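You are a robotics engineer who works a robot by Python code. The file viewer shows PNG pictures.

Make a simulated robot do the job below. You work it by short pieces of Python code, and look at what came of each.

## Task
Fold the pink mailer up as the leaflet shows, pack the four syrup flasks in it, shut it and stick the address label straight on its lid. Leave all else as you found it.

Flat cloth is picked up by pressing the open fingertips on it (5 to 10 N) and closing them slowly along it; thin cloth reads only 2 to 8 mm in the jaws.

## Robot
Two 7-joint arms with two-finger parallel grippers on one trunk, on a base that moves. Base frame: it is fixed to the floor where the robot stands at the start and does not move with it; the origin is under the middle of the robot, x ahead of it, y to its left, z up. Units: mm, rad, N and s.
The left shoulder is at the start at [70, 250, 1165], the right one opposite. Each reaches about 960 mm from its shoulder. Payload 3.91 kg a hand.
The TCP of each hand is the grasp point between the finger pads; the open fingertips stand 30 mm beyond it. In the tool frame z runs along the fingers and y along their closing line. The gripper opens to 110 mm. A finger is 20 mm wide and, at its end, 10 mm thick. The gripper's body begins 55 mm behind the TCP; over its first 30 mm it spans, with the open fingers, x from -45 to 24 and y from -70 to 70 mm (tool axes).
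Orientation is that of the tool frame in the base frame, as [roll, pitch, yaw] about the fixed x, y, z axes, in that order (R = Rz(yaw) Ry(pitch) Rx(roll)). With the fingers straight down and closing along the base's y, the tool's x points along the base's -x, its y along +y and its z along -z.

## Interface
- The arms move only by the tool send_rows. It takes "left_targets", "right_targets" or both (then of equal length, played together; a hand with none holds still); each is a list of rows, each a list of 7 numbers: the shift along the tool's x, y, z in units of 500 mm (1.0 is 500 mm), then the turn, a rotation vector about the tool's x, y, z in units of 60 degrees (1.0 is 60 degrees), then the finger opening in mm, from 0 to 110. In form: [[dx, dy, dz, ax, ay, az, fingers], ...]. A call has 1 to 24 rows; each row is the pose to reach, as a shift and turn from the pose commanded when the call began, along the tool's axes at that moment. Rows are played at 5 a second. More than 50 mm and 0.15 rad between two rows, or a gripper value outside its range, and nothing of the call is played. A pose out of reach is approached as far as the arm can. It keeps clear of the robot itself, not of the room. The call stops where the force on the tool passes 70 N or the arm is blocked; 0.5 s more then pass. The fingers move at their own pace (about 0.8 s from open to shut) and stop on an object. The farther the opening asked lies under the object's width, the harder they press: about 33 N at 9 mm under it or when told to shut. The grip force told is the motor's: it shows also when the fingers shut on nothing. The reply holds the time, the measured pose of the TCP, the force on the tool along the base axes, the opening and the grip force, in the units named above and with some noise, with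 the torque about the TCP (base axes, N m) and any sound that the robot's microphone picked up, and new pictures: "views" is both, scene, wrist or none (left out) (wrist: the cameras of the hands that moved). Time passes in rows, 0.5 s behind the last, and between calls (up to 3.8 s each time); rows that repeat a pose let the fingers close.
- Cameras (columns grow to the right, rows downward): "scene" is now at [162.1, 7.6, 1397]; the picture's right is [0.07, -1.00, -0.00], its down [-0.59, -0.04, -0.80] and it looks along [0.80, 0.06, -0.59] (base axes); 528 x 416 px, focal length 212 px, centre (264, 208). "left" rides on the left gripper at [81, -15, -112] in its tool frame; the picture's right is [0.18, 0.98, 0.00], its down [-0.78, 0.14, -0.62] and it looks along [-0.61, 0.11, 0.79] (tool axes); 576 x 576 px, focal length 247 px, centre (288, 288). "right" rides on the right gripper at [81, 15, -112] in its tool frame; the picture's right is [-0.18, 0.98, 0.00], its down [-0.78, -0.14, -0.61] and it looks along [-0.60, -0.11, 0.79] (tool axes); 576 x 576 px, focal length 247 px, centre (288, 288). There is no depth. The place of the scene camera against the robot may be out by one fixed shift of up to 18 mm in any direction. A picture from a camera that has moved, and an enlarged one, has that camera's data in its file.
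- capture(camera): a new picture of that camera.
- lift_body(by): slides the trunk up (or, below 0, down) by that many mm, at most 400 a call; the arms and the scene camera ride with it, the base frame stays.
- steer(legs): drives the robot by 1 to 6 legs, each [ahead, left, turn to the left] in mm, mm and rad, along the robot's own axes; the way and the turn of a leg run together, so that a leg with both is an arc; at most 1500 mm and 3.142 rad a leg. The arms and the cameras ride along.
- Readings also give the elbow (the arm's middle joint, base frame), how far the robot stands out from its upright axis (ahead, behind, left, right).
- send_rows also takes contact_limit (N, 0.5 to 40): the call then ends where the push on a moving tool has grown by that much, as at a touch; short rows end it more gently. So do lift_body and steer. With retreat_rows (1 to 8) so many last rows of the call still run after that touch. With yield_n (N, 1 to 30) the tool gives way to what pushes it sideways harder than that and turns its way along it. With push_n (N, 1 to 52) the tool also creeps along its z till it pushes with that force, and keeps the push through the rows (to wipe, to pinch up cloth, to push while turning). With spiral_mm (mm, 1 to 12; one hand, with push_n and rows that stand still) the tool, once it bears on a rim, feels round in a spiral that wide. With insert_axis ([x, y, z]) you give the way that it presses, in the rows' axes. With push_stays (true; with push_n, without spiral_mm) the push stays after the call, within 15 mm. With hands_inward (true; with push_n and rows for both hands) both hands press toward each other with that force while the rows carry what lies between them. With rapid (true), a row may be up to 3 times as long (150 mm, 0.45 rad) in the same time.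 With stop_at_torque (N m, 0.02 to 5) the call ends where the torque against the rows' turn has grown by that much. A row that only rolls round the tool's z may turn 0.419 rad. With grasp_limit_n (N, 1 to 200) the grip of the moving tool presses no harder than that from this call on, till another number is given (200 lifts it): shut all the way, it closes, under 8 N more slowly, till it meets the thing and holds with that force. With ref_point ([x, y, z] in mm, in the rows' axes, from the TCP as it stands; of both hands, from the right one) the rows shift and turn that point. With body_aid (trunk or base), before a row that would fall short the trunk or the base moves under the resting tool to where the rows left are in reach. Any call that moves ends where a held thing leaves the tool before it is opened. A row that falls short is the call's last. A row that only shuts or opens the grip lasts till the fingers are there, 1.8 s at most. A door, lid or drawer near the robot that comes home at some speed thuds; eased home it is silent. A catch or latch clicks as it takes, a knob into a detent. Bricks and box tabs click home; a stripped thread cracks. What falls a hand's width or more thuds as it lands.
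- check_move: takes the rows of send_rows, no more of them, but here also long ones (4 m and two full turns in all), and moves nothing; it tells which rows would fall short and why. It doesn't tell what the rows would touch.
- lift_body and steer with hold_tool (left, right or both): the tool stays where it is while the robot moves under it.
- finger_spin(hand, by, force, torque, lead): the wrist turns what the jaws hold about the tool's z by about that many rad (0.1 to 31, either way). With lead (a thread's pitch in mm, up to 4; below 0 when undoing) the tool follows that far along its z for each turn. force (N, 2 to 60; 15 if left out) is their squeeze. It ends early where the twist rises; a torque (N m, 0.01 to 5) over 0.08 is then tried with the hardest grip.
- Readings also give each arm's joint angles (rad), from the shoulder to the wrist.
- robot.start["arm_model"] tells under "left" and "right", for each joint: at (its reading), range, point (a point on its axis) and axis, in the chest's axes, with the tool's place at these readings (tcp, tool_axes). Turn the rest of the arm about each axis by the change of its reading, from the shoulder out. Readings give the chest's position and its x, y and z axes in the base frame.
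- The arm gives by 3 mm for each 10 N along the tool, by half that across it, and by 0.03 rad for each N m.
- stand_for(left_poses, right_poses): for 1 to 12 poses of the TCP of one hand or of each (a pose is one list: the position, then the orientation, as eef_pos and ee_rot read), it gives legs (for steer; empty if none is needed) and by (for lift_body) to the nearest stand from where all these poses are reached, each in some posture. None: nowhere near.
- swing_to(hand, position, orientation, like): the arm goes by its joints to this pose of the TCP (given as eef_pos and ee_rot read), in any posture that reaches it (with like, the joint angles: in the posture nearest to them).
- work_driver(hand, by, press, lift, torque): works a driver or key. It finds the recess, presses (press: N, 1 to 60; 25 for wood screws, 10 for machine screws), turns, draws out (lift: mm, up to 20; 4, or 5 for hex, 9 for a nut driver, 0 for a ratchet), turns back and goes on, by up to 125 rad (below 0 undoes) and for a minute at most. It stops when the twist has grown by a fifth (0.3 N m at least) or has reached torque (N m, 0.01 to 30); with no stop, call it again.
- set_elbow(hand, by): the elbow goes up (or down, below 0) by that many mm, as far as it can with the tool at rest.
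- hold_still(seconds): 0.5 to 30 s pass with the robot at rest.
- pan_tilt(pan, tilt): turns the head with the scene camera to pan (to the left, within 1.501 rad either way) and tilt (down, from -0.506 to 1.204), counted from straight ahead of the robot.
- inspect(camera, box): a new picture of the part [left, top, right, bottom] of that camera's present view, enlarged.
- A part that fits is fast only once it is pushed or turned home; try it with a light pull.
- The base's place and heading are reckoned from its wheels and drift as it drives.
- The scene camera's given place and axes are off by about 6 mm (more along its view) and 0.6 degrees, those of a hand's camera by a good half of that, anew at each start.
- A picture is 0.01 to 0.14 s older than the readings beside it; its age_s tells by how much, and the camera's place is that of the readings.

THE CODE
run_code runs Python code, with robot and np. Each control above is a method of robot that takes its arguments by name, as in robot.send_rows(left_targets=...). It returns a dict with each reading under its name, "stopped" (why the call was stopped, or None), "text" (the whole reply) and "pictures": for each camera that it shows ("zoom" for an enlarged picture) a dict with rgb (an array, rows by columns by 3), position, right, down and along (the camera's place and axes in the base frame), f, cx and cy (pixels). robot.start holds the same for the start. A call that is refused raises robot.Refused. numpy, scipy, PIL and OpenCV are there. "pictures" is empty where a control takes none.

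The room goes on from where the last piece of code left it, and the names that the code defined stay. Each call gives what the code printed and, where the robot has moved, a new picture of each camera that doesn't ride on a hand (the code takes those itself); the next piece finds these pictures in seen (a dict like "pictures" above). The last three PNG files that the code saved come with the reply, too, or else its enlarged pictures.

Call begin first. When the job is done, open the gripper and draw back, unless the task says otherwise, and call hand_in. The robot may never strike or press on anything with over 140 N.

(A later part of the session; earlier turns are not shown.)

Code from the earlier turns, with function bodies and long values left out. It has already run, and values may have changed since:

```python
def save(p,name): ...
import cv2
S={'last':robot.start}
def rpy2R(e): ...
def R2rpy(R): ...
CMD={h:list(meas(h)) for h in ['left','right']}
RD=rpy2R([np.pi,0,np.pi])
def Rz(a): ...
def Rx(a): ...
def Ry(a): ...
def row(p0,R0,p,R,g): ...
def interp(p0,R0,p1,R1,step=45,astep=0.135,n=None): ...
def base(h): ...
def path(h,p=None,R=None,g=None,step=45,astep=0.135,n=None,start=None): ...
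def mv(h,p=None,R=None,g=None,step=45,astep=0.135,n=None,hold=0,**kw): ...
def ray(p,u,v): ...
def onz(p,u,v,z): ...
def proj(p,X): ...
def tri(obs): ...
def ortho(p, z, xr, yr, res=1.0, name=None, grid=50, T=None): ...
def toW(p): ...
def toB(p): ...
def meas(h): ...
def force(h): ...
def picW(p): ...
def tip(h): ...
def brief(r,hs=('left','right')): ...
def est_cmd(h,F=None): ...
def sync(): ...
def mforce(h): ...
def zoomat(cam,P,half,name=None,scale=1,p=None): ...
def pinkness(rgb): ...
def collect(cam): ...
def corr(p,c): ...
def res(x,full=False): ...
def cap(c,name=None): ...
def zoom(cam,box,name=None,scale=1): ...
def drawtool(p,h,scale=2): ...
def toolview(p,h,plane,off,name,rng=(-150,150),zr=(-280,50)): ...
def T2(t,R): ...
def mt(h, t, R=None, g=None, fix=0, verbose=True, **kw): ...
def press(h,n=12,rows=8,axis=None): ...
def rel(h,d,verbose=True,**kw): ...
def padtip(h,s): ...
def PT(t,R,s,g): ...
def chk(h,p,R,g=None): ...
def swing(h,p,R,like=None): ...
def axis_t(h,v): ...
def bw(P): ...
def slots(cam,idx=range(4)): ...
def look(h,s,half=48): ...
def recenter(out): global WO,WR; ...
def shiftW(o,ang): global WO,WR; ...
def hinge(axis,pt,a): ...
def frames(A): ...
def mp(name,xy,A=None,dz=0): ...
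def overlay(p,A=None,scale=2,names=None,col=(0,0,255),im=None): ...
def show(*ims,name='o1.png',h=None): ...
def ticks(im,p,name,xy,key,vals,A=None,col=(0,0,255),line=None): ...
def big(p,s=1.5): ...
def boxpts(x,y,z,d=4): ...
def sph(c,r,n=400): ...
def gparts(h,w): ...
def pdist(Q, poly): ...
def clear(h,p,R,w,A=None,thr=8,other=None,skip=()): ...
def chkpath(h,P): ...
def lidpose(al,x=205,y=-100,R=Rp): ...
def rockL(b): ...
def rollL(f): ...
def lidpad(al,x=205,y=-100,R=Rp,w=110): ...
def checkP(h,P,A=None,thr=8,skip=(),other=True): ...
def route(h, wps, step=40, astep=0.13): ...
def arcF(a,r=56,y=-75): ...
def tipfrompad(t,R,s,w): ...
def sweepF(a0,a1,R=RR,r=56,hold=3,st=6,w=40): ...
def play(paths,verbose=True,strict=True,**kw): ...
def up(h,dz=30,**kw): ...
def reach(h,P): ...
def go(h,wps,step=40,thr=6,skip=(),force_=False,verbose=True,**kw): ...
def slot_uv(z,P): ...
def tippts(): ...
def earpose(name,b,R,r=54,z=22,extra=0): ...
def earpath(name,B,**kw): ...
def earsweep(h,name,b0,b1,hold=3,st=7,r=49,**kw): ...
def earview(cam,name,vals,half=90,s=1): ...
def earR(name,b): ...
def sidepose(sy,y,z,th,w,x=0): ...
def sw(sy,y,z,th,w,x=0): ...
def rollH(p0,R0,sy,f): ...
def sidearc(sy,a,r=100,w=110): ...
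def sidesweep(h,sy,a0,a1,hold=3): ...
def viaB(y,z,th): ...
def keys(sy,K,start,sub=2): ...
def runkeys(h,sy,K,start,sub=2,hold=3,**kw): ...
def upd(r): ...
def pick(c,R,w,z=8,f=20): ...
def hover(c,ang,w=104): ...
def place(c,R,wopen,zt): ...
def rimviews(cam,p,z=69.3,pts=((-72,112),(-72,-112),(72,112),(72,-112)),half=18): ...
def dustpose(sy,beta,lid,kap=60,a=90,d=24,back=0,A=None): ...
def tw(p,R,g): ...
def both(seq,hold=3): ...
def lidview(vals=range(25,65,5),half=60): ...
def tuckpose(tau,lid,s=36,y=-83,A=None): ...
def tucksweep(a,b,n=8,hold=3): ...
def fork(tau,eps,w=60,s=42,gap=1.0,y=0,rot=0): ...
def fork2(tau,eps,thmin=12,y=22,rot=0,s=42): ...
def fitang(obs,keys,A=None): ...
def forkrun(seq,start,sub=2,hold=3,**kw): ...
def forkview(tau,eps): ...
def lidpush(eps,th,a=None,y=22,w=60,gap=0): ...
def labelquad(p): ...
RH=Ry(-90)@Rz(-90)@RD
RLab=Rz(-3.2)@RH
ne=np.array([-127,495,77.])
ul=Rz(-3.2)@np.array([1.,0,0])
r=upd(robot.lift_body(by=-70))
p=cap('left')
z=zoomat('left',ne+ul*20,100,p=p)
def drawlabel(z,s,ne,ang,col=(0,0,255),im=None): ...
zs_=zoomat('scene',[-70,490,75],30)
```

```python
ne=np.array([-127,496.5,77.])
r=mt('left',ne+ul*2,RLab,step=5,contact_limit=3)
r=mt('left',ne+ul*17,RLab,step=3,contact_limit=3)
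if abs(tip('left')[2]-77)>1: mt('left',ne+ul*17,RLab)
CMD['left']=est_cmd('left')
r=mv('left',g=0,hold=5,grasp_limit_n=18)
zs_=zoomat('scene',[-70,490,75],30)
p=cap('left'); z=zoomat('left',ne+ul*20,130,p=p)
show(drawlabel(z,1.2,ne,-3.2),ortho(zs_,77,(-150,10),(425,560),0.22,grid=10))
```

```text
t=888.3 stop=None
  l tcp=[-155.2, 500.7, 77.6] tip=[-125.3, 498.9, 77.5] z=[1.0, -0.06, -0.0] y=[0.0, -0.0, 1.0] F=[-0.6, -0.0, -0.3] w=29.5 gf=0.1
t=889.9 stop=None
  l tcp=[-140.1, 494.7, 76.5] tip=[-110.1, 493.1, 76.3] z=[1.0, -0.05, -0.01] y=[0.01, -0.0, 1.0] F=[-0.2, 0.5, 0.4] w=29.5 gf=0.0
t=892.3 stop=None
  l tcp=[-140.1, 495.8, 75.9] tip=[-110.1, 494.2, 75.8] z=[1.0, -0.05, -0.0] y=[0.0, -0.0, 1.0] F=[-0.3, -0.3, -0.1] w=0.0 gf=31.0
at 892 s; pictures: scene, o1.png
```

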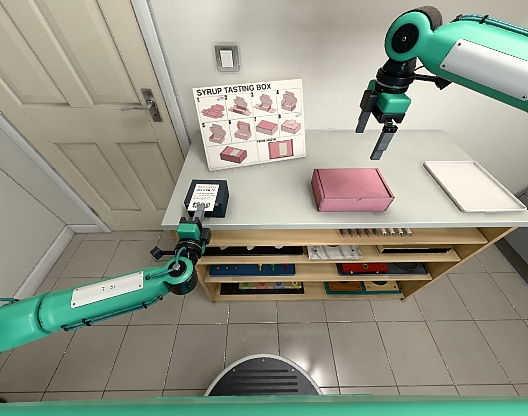

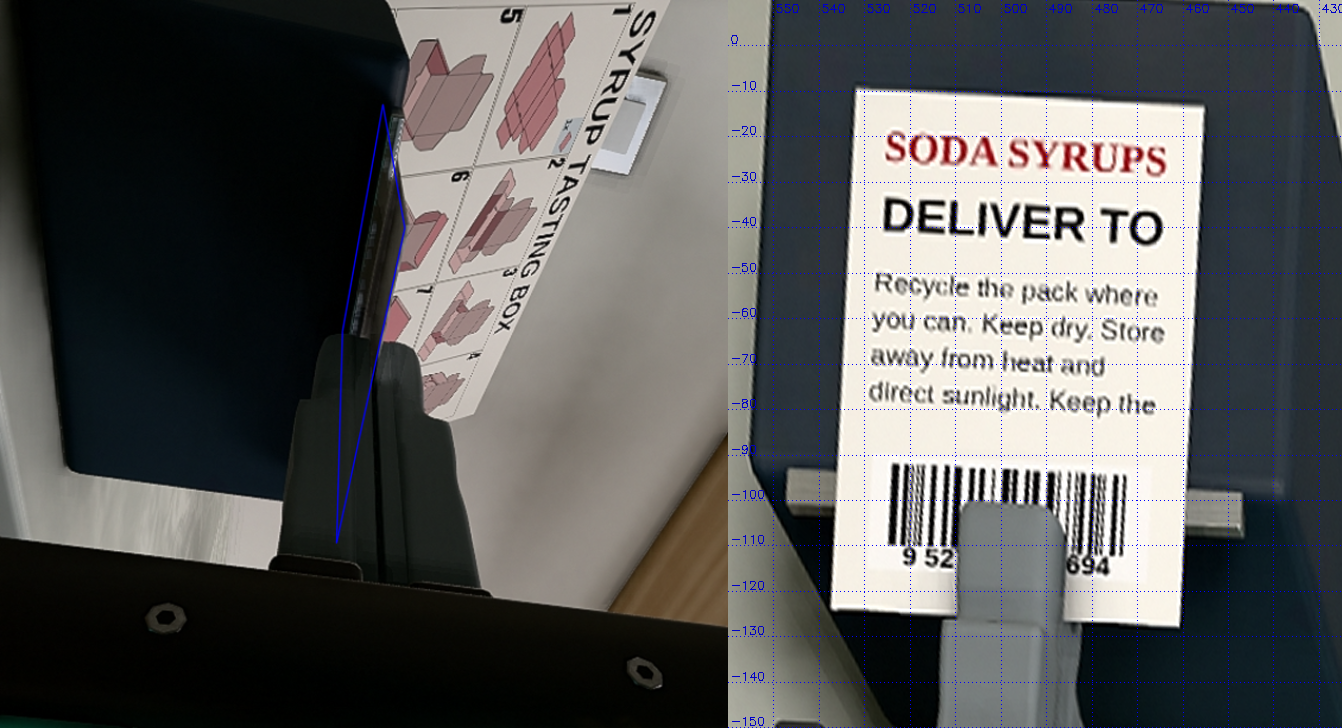

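```python
r=rel('left',[-1,0,8],step=1.5,hold=2,contact_limit=6); print(mforce('left'),r['left_moment'])
im1=zoomat('left',ne+ul*30,150)['rgb']
if not r['stopped']:
    r=rel('left',[-6,0,22],step=3,hold=2,contact_limit=6); print(mforce('left'),r['left_moment'])
im2=zoomat('left',ne+ul*30+[0,0,15],150)['rgb']
zs_=zoomat('scene',[-70,490,85],32)
show(im1,im2,zs_['rgb'],h=500)
```

```text
t=894.1 stop=None
  l tcp=[-140.4, 495.8, 85.0] tip=[-110.4, 494.1, 84.9] z=[1.0, -0.05, -0.0] y=[0.0, -0.0, 1.0] F=[-0.3, 1.1, -0.6] w=0.0 gf=30.7
[ 0.23617126  0.05850758 -0.12      ] [-0.01, 0.01, -0.03]
t=896.3 stop=None
  l tcp=[-147.3, 494.7, 106.7] tip=[-117.4, 493.1, 106.6] z=[1.0, -0.05, -0.0] y=[0.0, -0.0, 1.0] F=[-0.1, 0.7, 0.6] w=0.0 gf=30.6
[ 0.49885302 -0.35234311  0.41      ] [-0.02, -0.01, -0.01]
at 896 s; pictures: scene, o1.png
```

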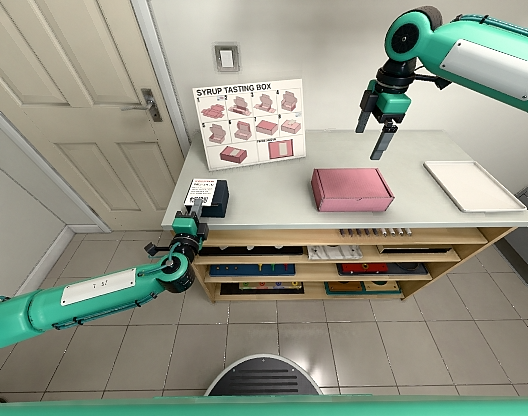

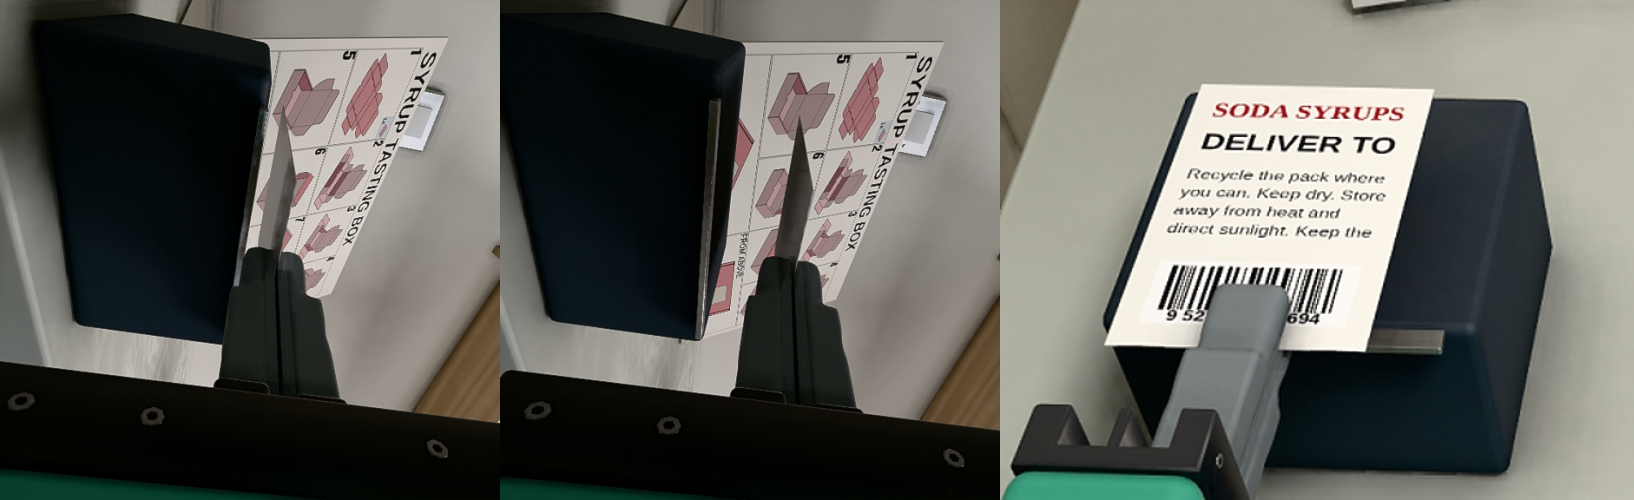

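```python
r=rel('left',[-10,0,50],step=15,verbose=False)
r=upd(robot.steer(legs=[[35,-370,0]])); sync(); brief(r); print(r['robot x, y, heading'])
p=cap('scene')
a=rimviews('scene',p,pts=((-72,112),(-72,-112),(72,112),(72,-112)))
show(a)
```

```text
t=900.5 stop=None
  l tcp=[-125.4, 125.4, 156.0] tip=[-95.4, 123.9, 155.9] z=[1.0, -0.05, -0.0] y=[0.0, -0.0, 1.0] F=[0.4, -0.2, -0.2] w=0.0 gf=30.6
  r tcp=[-36.1, -324.5, 289.6] tip=[-35.9, -324.4, 259.6] z=[0.01, 0.0, -1.0] y=[-1.0, 0.0, -0.01] F=[-0.0, 0.1, 0.0] w=110.0 gf=0.0
[-6.9, -221.9, -0.078]
at 900 s; pictures: scene, o1.png
```

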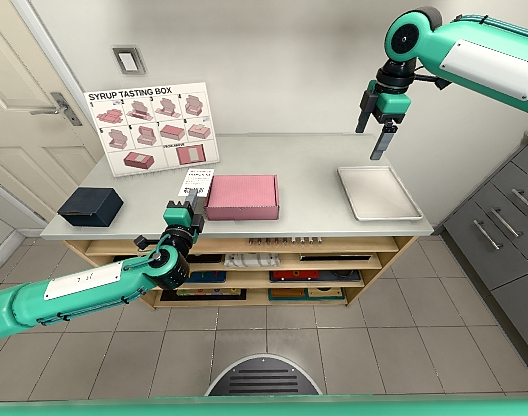

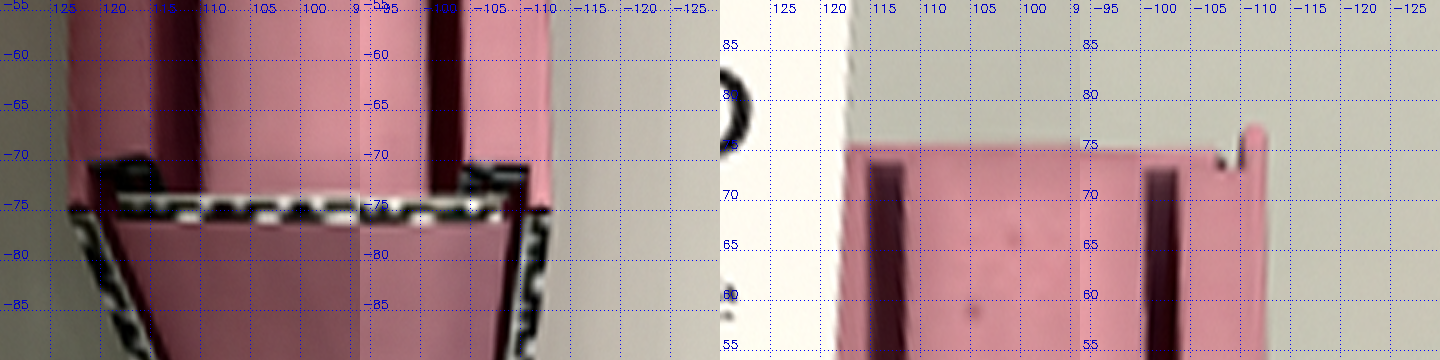

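```python
shiftW([0,5.1,0],0.05)
def labR(phi,yaw=0): return Rz(yaw)@Ry(phi)@RH
go('left',[([-60,-21,140],labR(0),0),([-40,-21,100],labR(7,-0.3),0)],verbose=False,thr=3)
mt('left',[-40,-21,90],labR(7,-0.3),step=4,fix=1,hold=1)
print(S['last']['left_joint angles'])
go('right',[([40,-200,200],Rz(90)@RD,110),([10,-75,150],Rz(90)@RD,110)],verbose=False)
upd(robot.hold_still(seconds=0.6))
p=cap('right'); print(p['position'])
z=zoomat('left',[20,-20,80],130)
show(big(p,1.3),z['rgb'])
```

```text
W origin [ 658.9 -211.7  880.5] heading -4.4
t=903.6 stop=None
  l tcp=[-70.0, -21.6, 94.8] tip=[-40.2, -21.7, 91.2] z=[0.99, -0.0, -0.12] y=[0.12, -0.01, 0.99] F=[0.3, -0.3, -0.4] w=0.0 gf=30.5
[0.681, 0.429, -1.285, 1.981, -0.639, -1.384, -0.192]
[  -1.97688597 -151.21308652  290.93502287]
at 907 s; pictures: scene, o1.png
```

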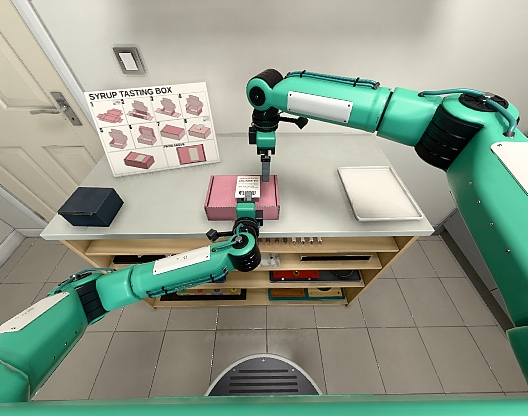

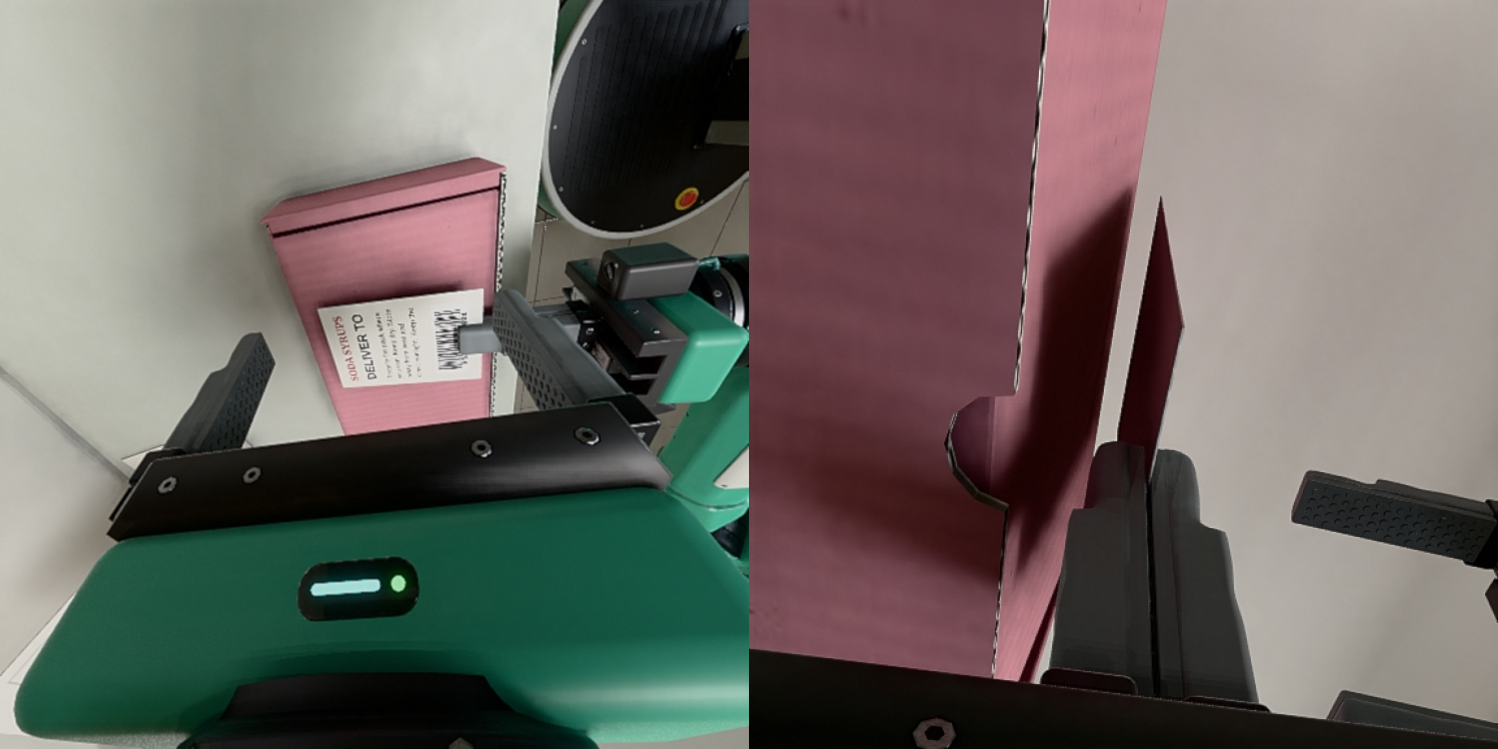

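```python
print(tip('left'),tip('right'))
pr=cap('right'); pl=cap('left'); ps=cap('scene')
from PIL import Image
Image.fromarray(pr['rgb']).resize((1152,1152),Image.LANCZOS).save('a.png')
Image.fromarray(pl['rgb']).resize((1152,1152),Image.LANCZOS).save('b.png')
Image.fromarray(ps['rgb']).resize((1056,832),Image.LANCZOS).save('c.png')
```

```text
[-42.58994887 -21.41705209  91.14301509] [ 10.22953212 -74.14248356 152.70024527]
at 907 s; pictures: a.png, b.png, c.png
```

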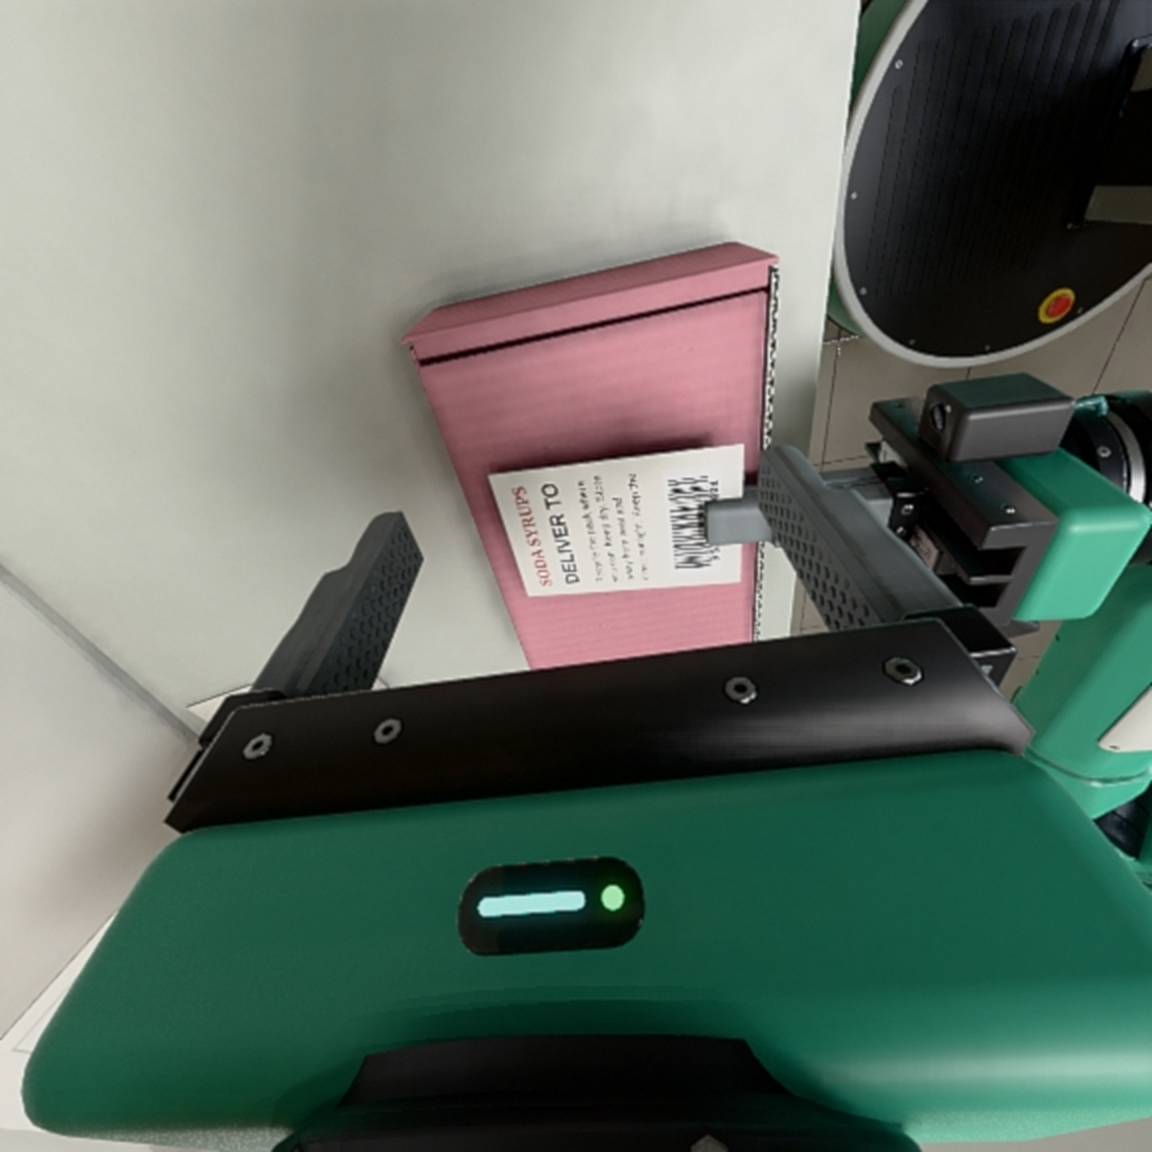

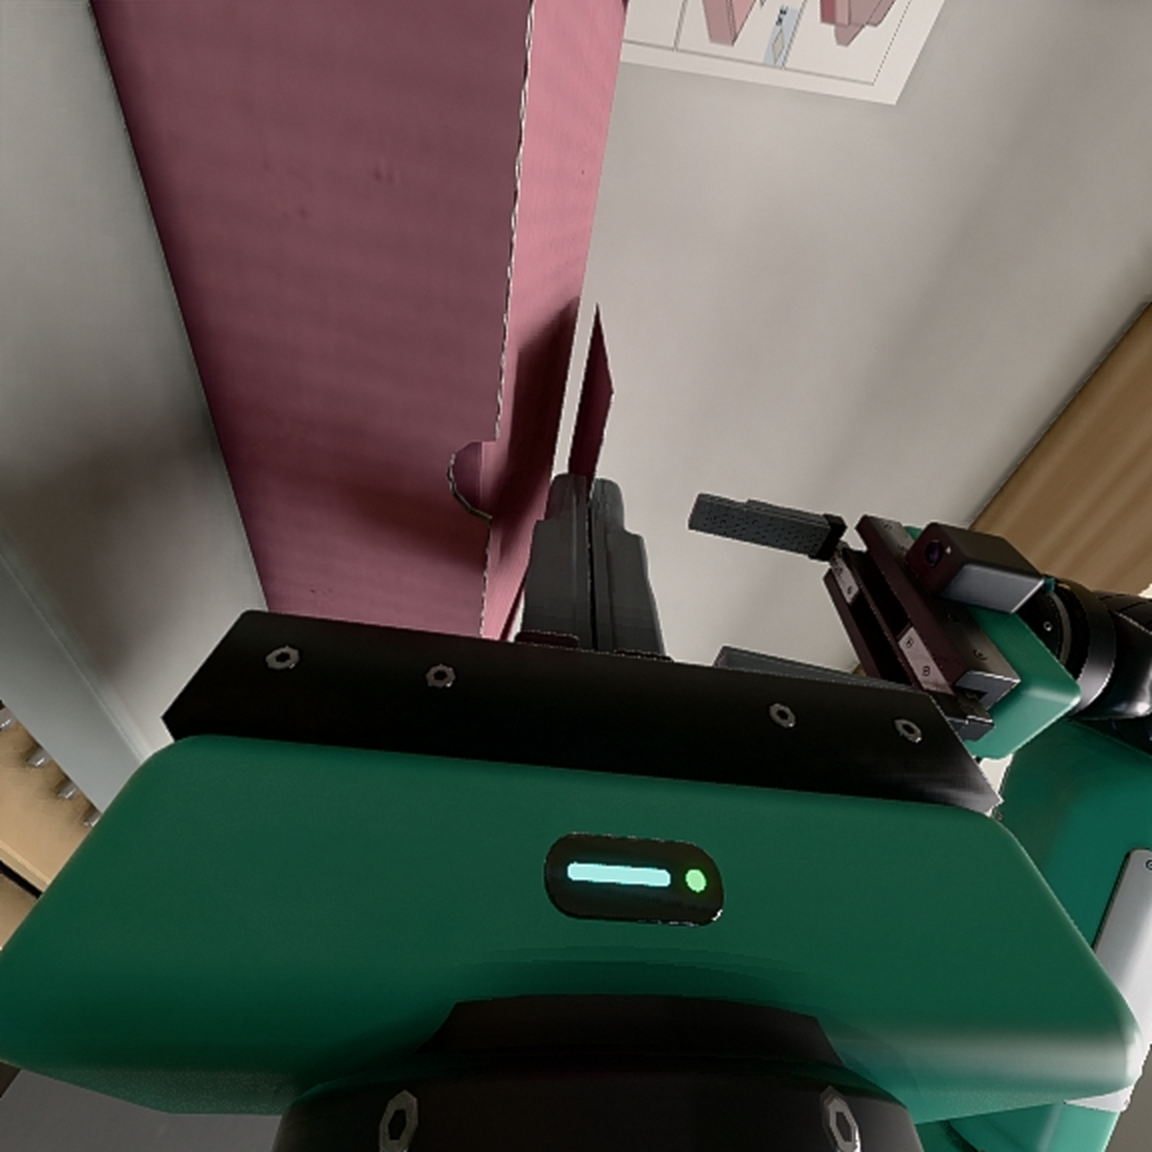

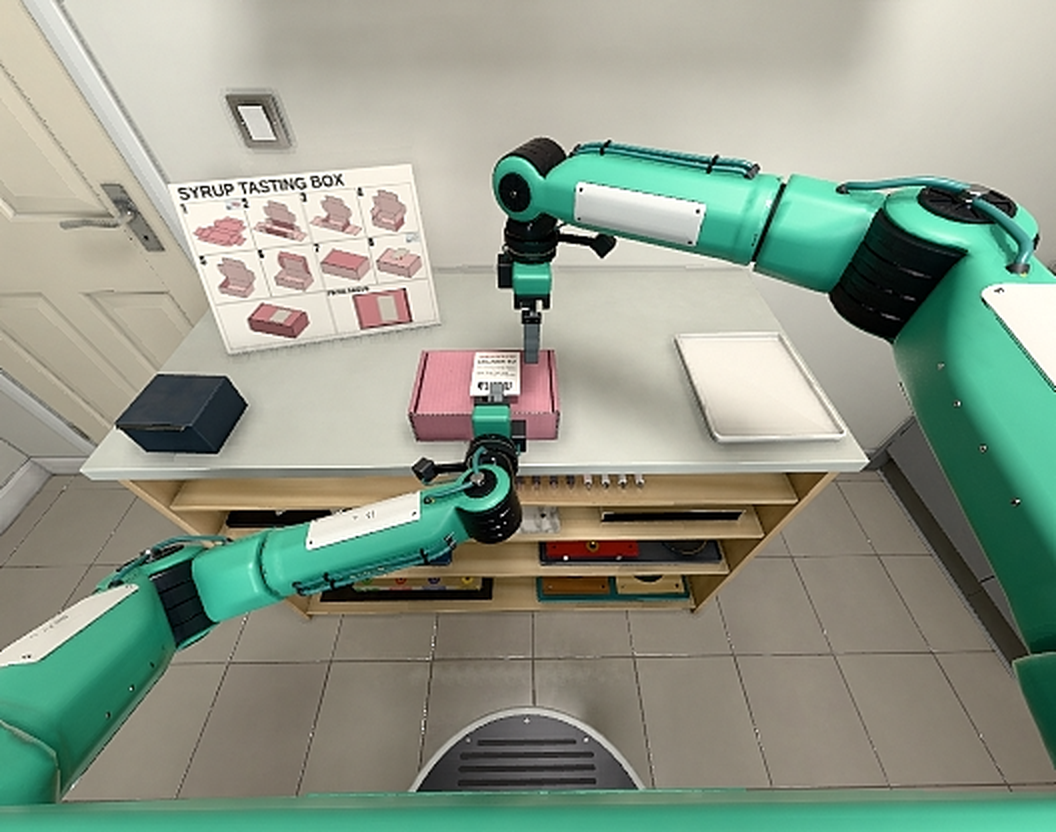

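```python
zr=zoomat('right',(0,-35,72),105)
print(zr['rgb'].shape)
o1=ortho(zr,69.5,(-95,95),(-135,60),0.25,grid=0)
pL,RL=meas('left'); t=tip('left')
print(t,RL.round(4))
# label plane ortho
Tl=(t.copy(), np.stack([RL[:,2],np.cross([0,0,1.],RL[:,2])/np.linalg.norm(np.cross([0,0,1.],RL[:,2])),np.zeros(3)],1))
Tl[1][:,2]=np.cross(Tl[1][:,0],Tl[1][:,1])
o2=ortho(zr,0,(-40,120),(-60,60),0.2,grid=20,T=Tl)
Image.fromarray(o1).save('a.png'); Image.fromarray(o2).save('b.png')
zs=zoom('scene',[150,100,230,170],'c.png')
```

```text
(576, 576, 3)
[-42.58994887 -21.41705209  91.14301509] [[ 0.006   0.1219  0.9925]
 [ 1.     -0.0027 -0.0057]
 [ 0.002   0.9925 -0.1219]]
at 907 s; pictures: a.png, b.png, c.png
```

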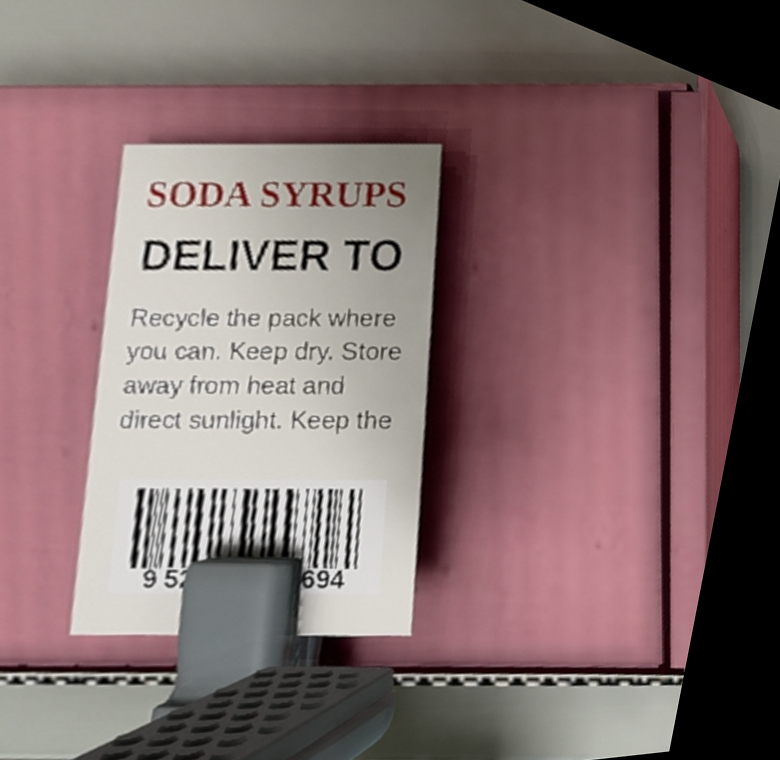

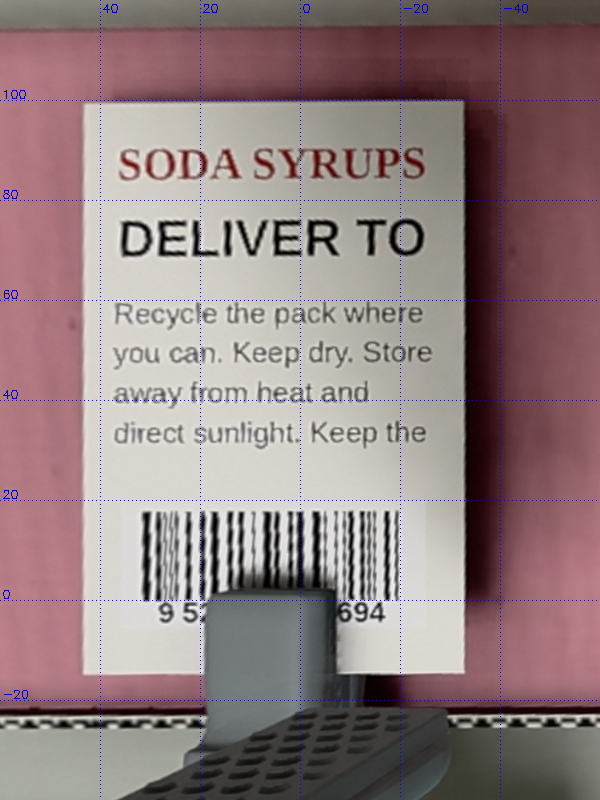

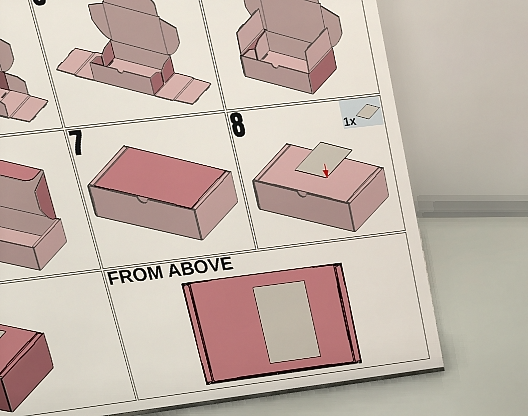

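```python
r=mt('left',np.array([-42.3,-23.8,86.0]),labR(7.2,-0.3),fix=2,step=10)
print(tip('left'), mforce('left'))
def labviews():
    zr=zoomat('right',(0,-35,72),105)
    o1=ortho(zr,69.5,(-95,95),(-135,60),0.25,grid=0)
    pL,RL=meas('left'); t=tip('left')
    y=np.cross([0,0,1.],RL[:,2]); y/=np.linalg.norm(y)
    Tl=(t.copy(), np.stack([RL[:,2],y,np.cross(RL[:,2],y)],1))
    o2=ortho(zr,0,(-40,120),(-60,60),0.2,grid=20,T=Tl)
    Image.fromarray(o1).save('a.png'); Image.fromarray(o2).save('b.png')
    zl=zoomat('left',(0,-20,75),90,'c.png',scale=1.6)
    print(t,RL.round(4))
    return zr,zl
zr,zl=labviews()
```

```text
t=909.1 stop=None
  l tcp=[-72.7, -23.0, 89.4] tip=[-43.0, -23.2, 85.7] z=[0.99, -0.01, -0.12] y=[0.12, 0.01, 0.99] F=[-0.1, 0.1, 0.5] w=0.0 gf=31.6
[-42.96561999 -23.19112945  85.68361311] [-0.10737982  0.09203029  0.5       ]
[-42.96561999 -23.19112945  85.68361311] [[ 0.006   0.1239  0.9923]
 [ 0.9999  0.0082 -0.007 ]
 [-0.009   0.9923 -0.1239]]
at 909 s; pictures: scene, a.png, b.png, c.png
```

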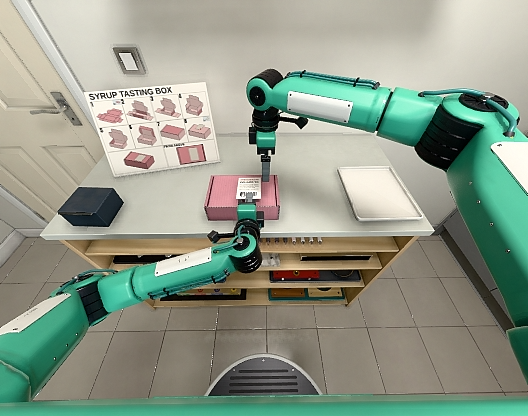

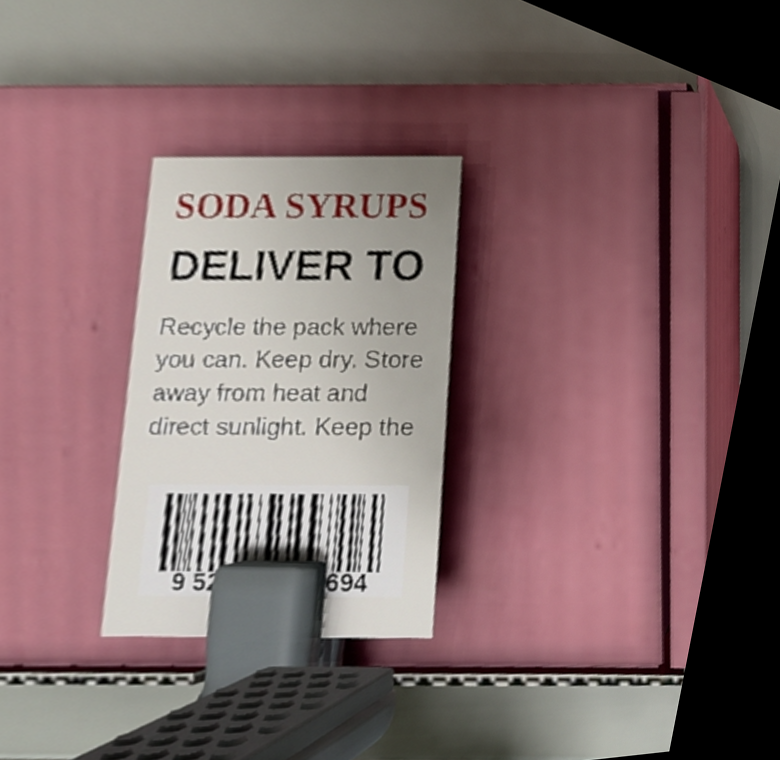

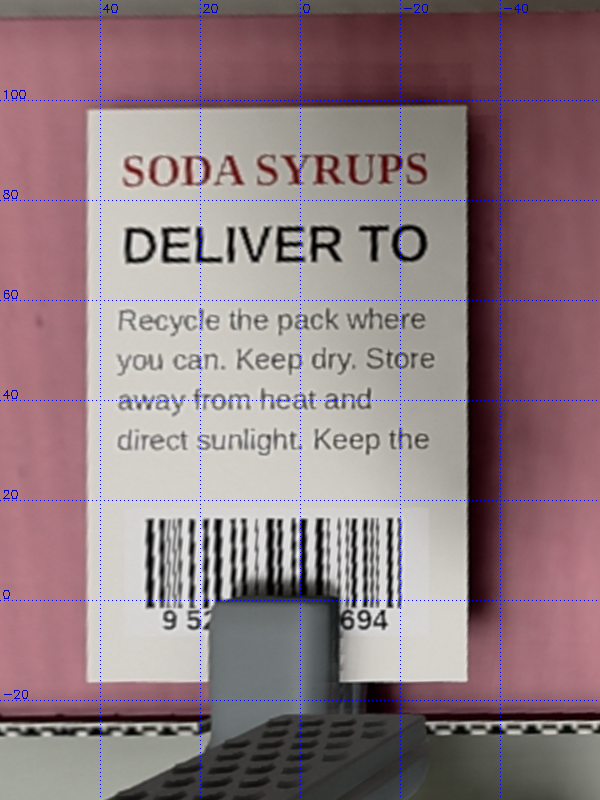

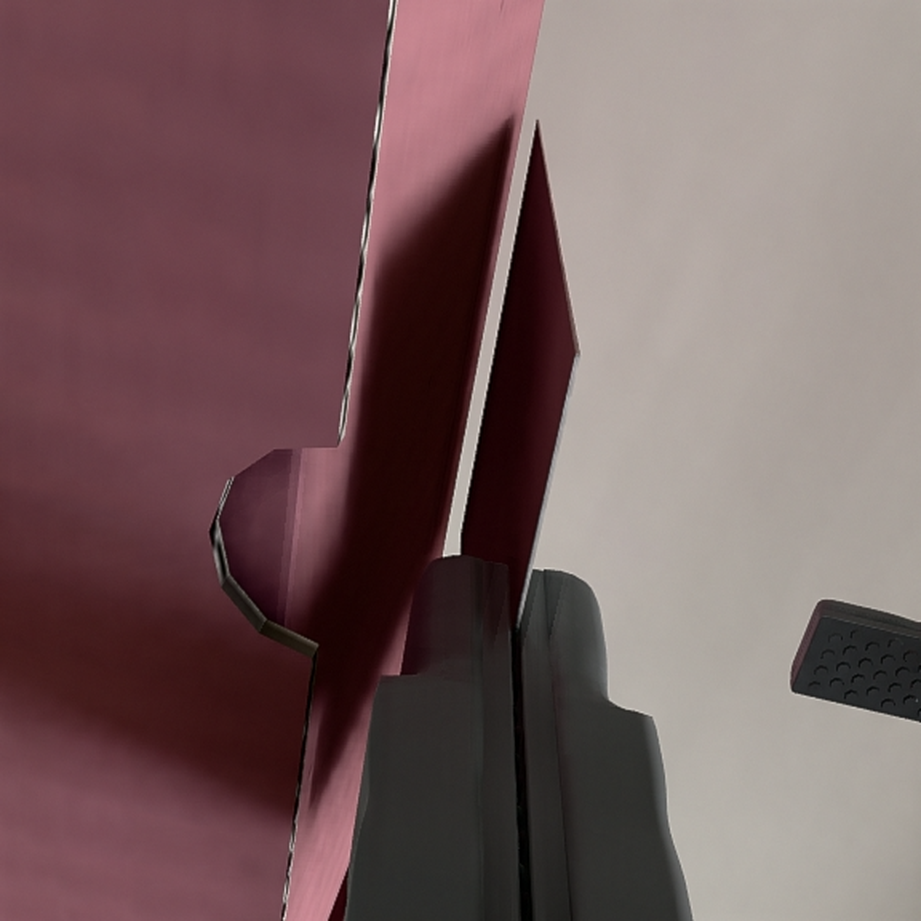

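```python
Rr=Rz(90)@RD
r=go('right',[(np.array([30,-45,140.]),Rr,0),(np.array([51,-20,105.]),Rr,0)],hold=0) if False else go('right',[(np.array([30,-45,140.]),Rr,0),(np.array([51,-20,105.]),Rr,0)])
r=mt('right',np.array([52,-20,90.]),Rr,0,fix=1,step=10,hold=2)
r=mt('left',np.array([-42.0,-23.6,83.0]),labR(7.4,-0.3),fix=1,step=5)
print(tip('left'), mforce('left'))
zr,zl=labviews()
```

```text
t=910.2 stop=None
  r tcp=[51.3, -20.0, 133.4] tip=[51.2, -20.2, 103.4] z=[-0.0, -0.01, -1.0] y=[-1.0, -0.0, 0.0] F=[-0.5, -1.2, 0.1] w=0.2 gf=25.8
t=912.2 stop=None
  r tcp=[52.1, -21.0, 119.2] tip=[51.9, -21.0, 89.2] z=[-0.01, 0.0, -1.0] y=[-1.0, -0.0, 0.01] F=[-0.2, 0.3, -0.2] w=0.2 gf=26.0
t=913.9 stop=None
  l tcp=[-72.8, -25.6, 85.9] tip=[-43.1, -25.7, 82.1] z=[0.99, -0.0, -0.13] y=[0.13, -0.0, 0.99] F=[-0.0, -0.9, 0.8] w=0.0 gf=31.3
[-43.07232101 -25.74323168  82.12393226] [-0.03063215 -0.90502026  0.8       ]
[-43.07232101 -25.74323168  82.12393226] [[ 5.000e-03  1.259e-01  9.920e-01]
 [ 1.000e+00 -6.000e-04 -4.900e-03]
 [ 0.000e+00  9.920e-01 -1.259e-01]]
at 914 s; pictures: scene, a.png, b.png, c.png
```

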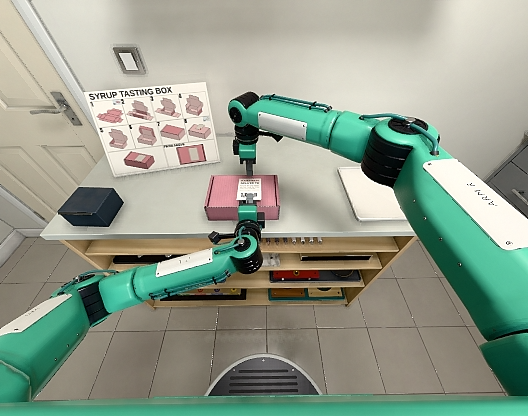

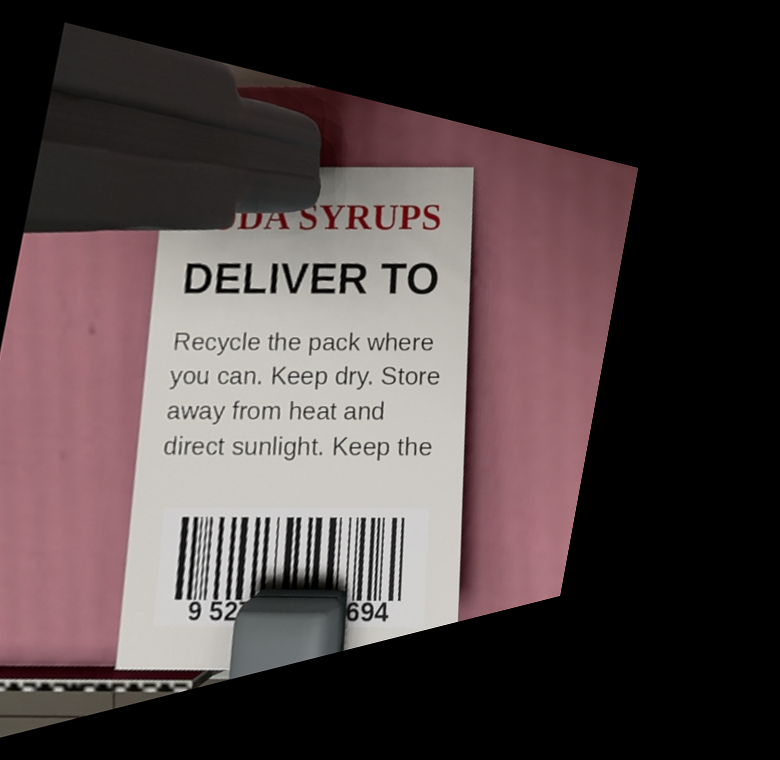

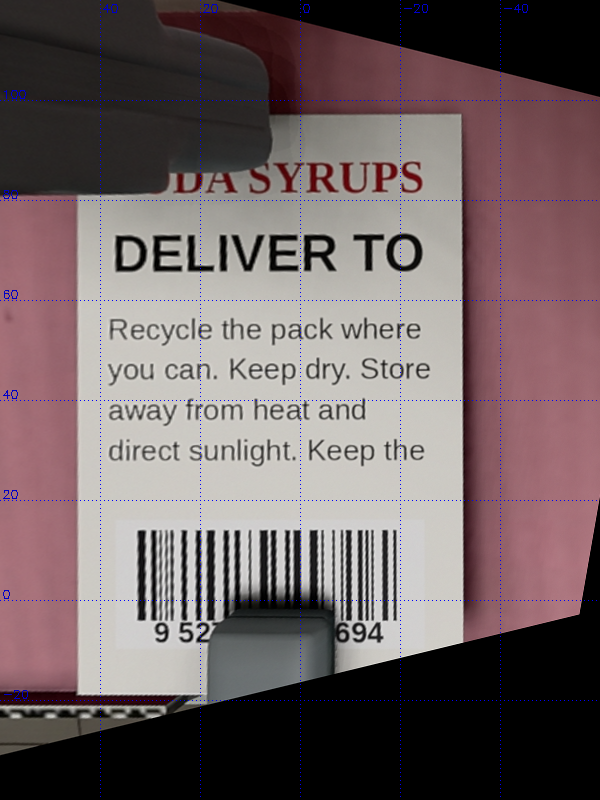

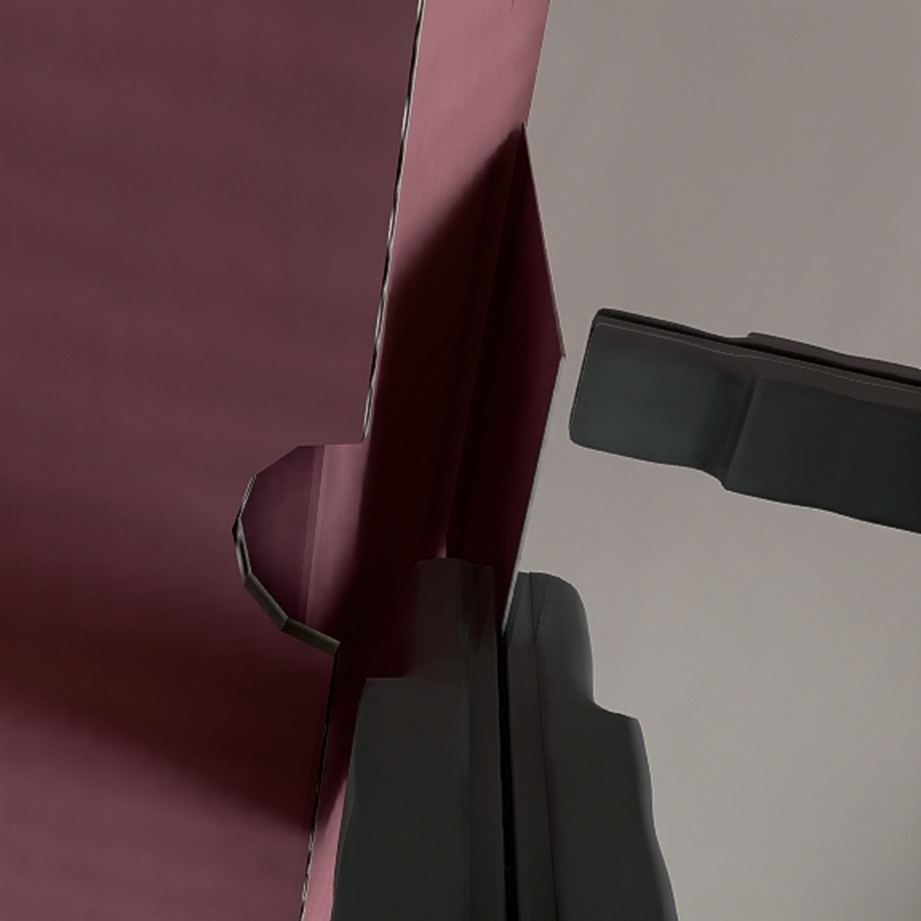

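```python
r=mt('right',np.array([50.5,-20,77.]),Rr,0,step=10)
r=mt('right',np.array([50.5,-20,68.]),Rr,0,step=1.5,contact_limit=2.0)
r=press('right',5,8,axis=[0,0,-1])
print(r['text'][-600:])
print(tip('left'), mforce('left'))
zl=zoomat('left',(0,-20,75),90,'c.png',scale=1.6)
zr=zoomat('right',(0,-25,72),150,'b.png',scale=1.6)
```

```text
t=914.9 stop=None
  r tcp=[49.8, -20.4, 106.8] tip=[50.0, -20.3, 76.8] z=[0.01, 0.0, -1.0] y=[-1.0, 0.0, -0.01] F=[-0.3, -0.0, -0.6] w=0.2 gf=25.4
  ** stopped: stopped in row 5 (right hand): the force on the tool changed by as much as was asked; the commanded pose now l
t=916.4 stop=stopped in row 5 (right hand): the force on the tool changed by as much as was asked; the commanded pose now lies on the row's line, as far along as the tool got
  r tcp=[50.8, -20.5, 100.3] tip=[50.8, -20.5, 70.3] z=[-0.0, 0.0, -1.0] y=[-1.0, 0.0, 0.0] F=[-0.7, -0.3, 0.3] w=0.2 gf=25.4
  !! stopped in row 5 (right hand): the force on the tool changed by as much as was asked; the commanded pose now lies on the row's line, as far along as the tool got
t=918.1 stop=None
  r tcp=[50.8, -20.6, 99.8] tip=[50.8, -20.6, 69.8] z=[-0.0, 0.0, -1.0] y=[-1.0, 0.0, 0.0] F=[-0.4, 1.3, 5.3] w=0.2 gf=25.6
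mean force: [-0.67, 0.81, 4.44]
right_still pressing with: 5
right_moment: [0.01, 0.04, 0.0]
right_grip_width: 0.2
right_finger_force: 25.6
right_joint angles: [1.51, 0.021, -1.653, 0.939, 1.571, -1.468, -0.649]
right_elbow: [444.2, -498.1, 1216.0]
right joints allow a turn about the tool's z of: [3.665, -2.269]
trunk travel left (down, up): [-674.0, 266.0]
robot x, y, heading: [-6.9, -221.7, -0.078]
stands out: [768.0, 290.0, 469.0, 314.0]
chest position: [0.5, -221.6, 1238.1]
chest axes: [[0.9969, -0.079, -0.0037], [0.079, 0.9969, -0.0005], [0.0037, 0.0002, 1.0]]
head pan, tilt: [0.0, 0.852]
[-41.93783999 -23.73858024  81.66441704] [ 0.2124706  -0.41491716  0.33      ]
at 918 s; pictures: scene, c.png, b.png
```

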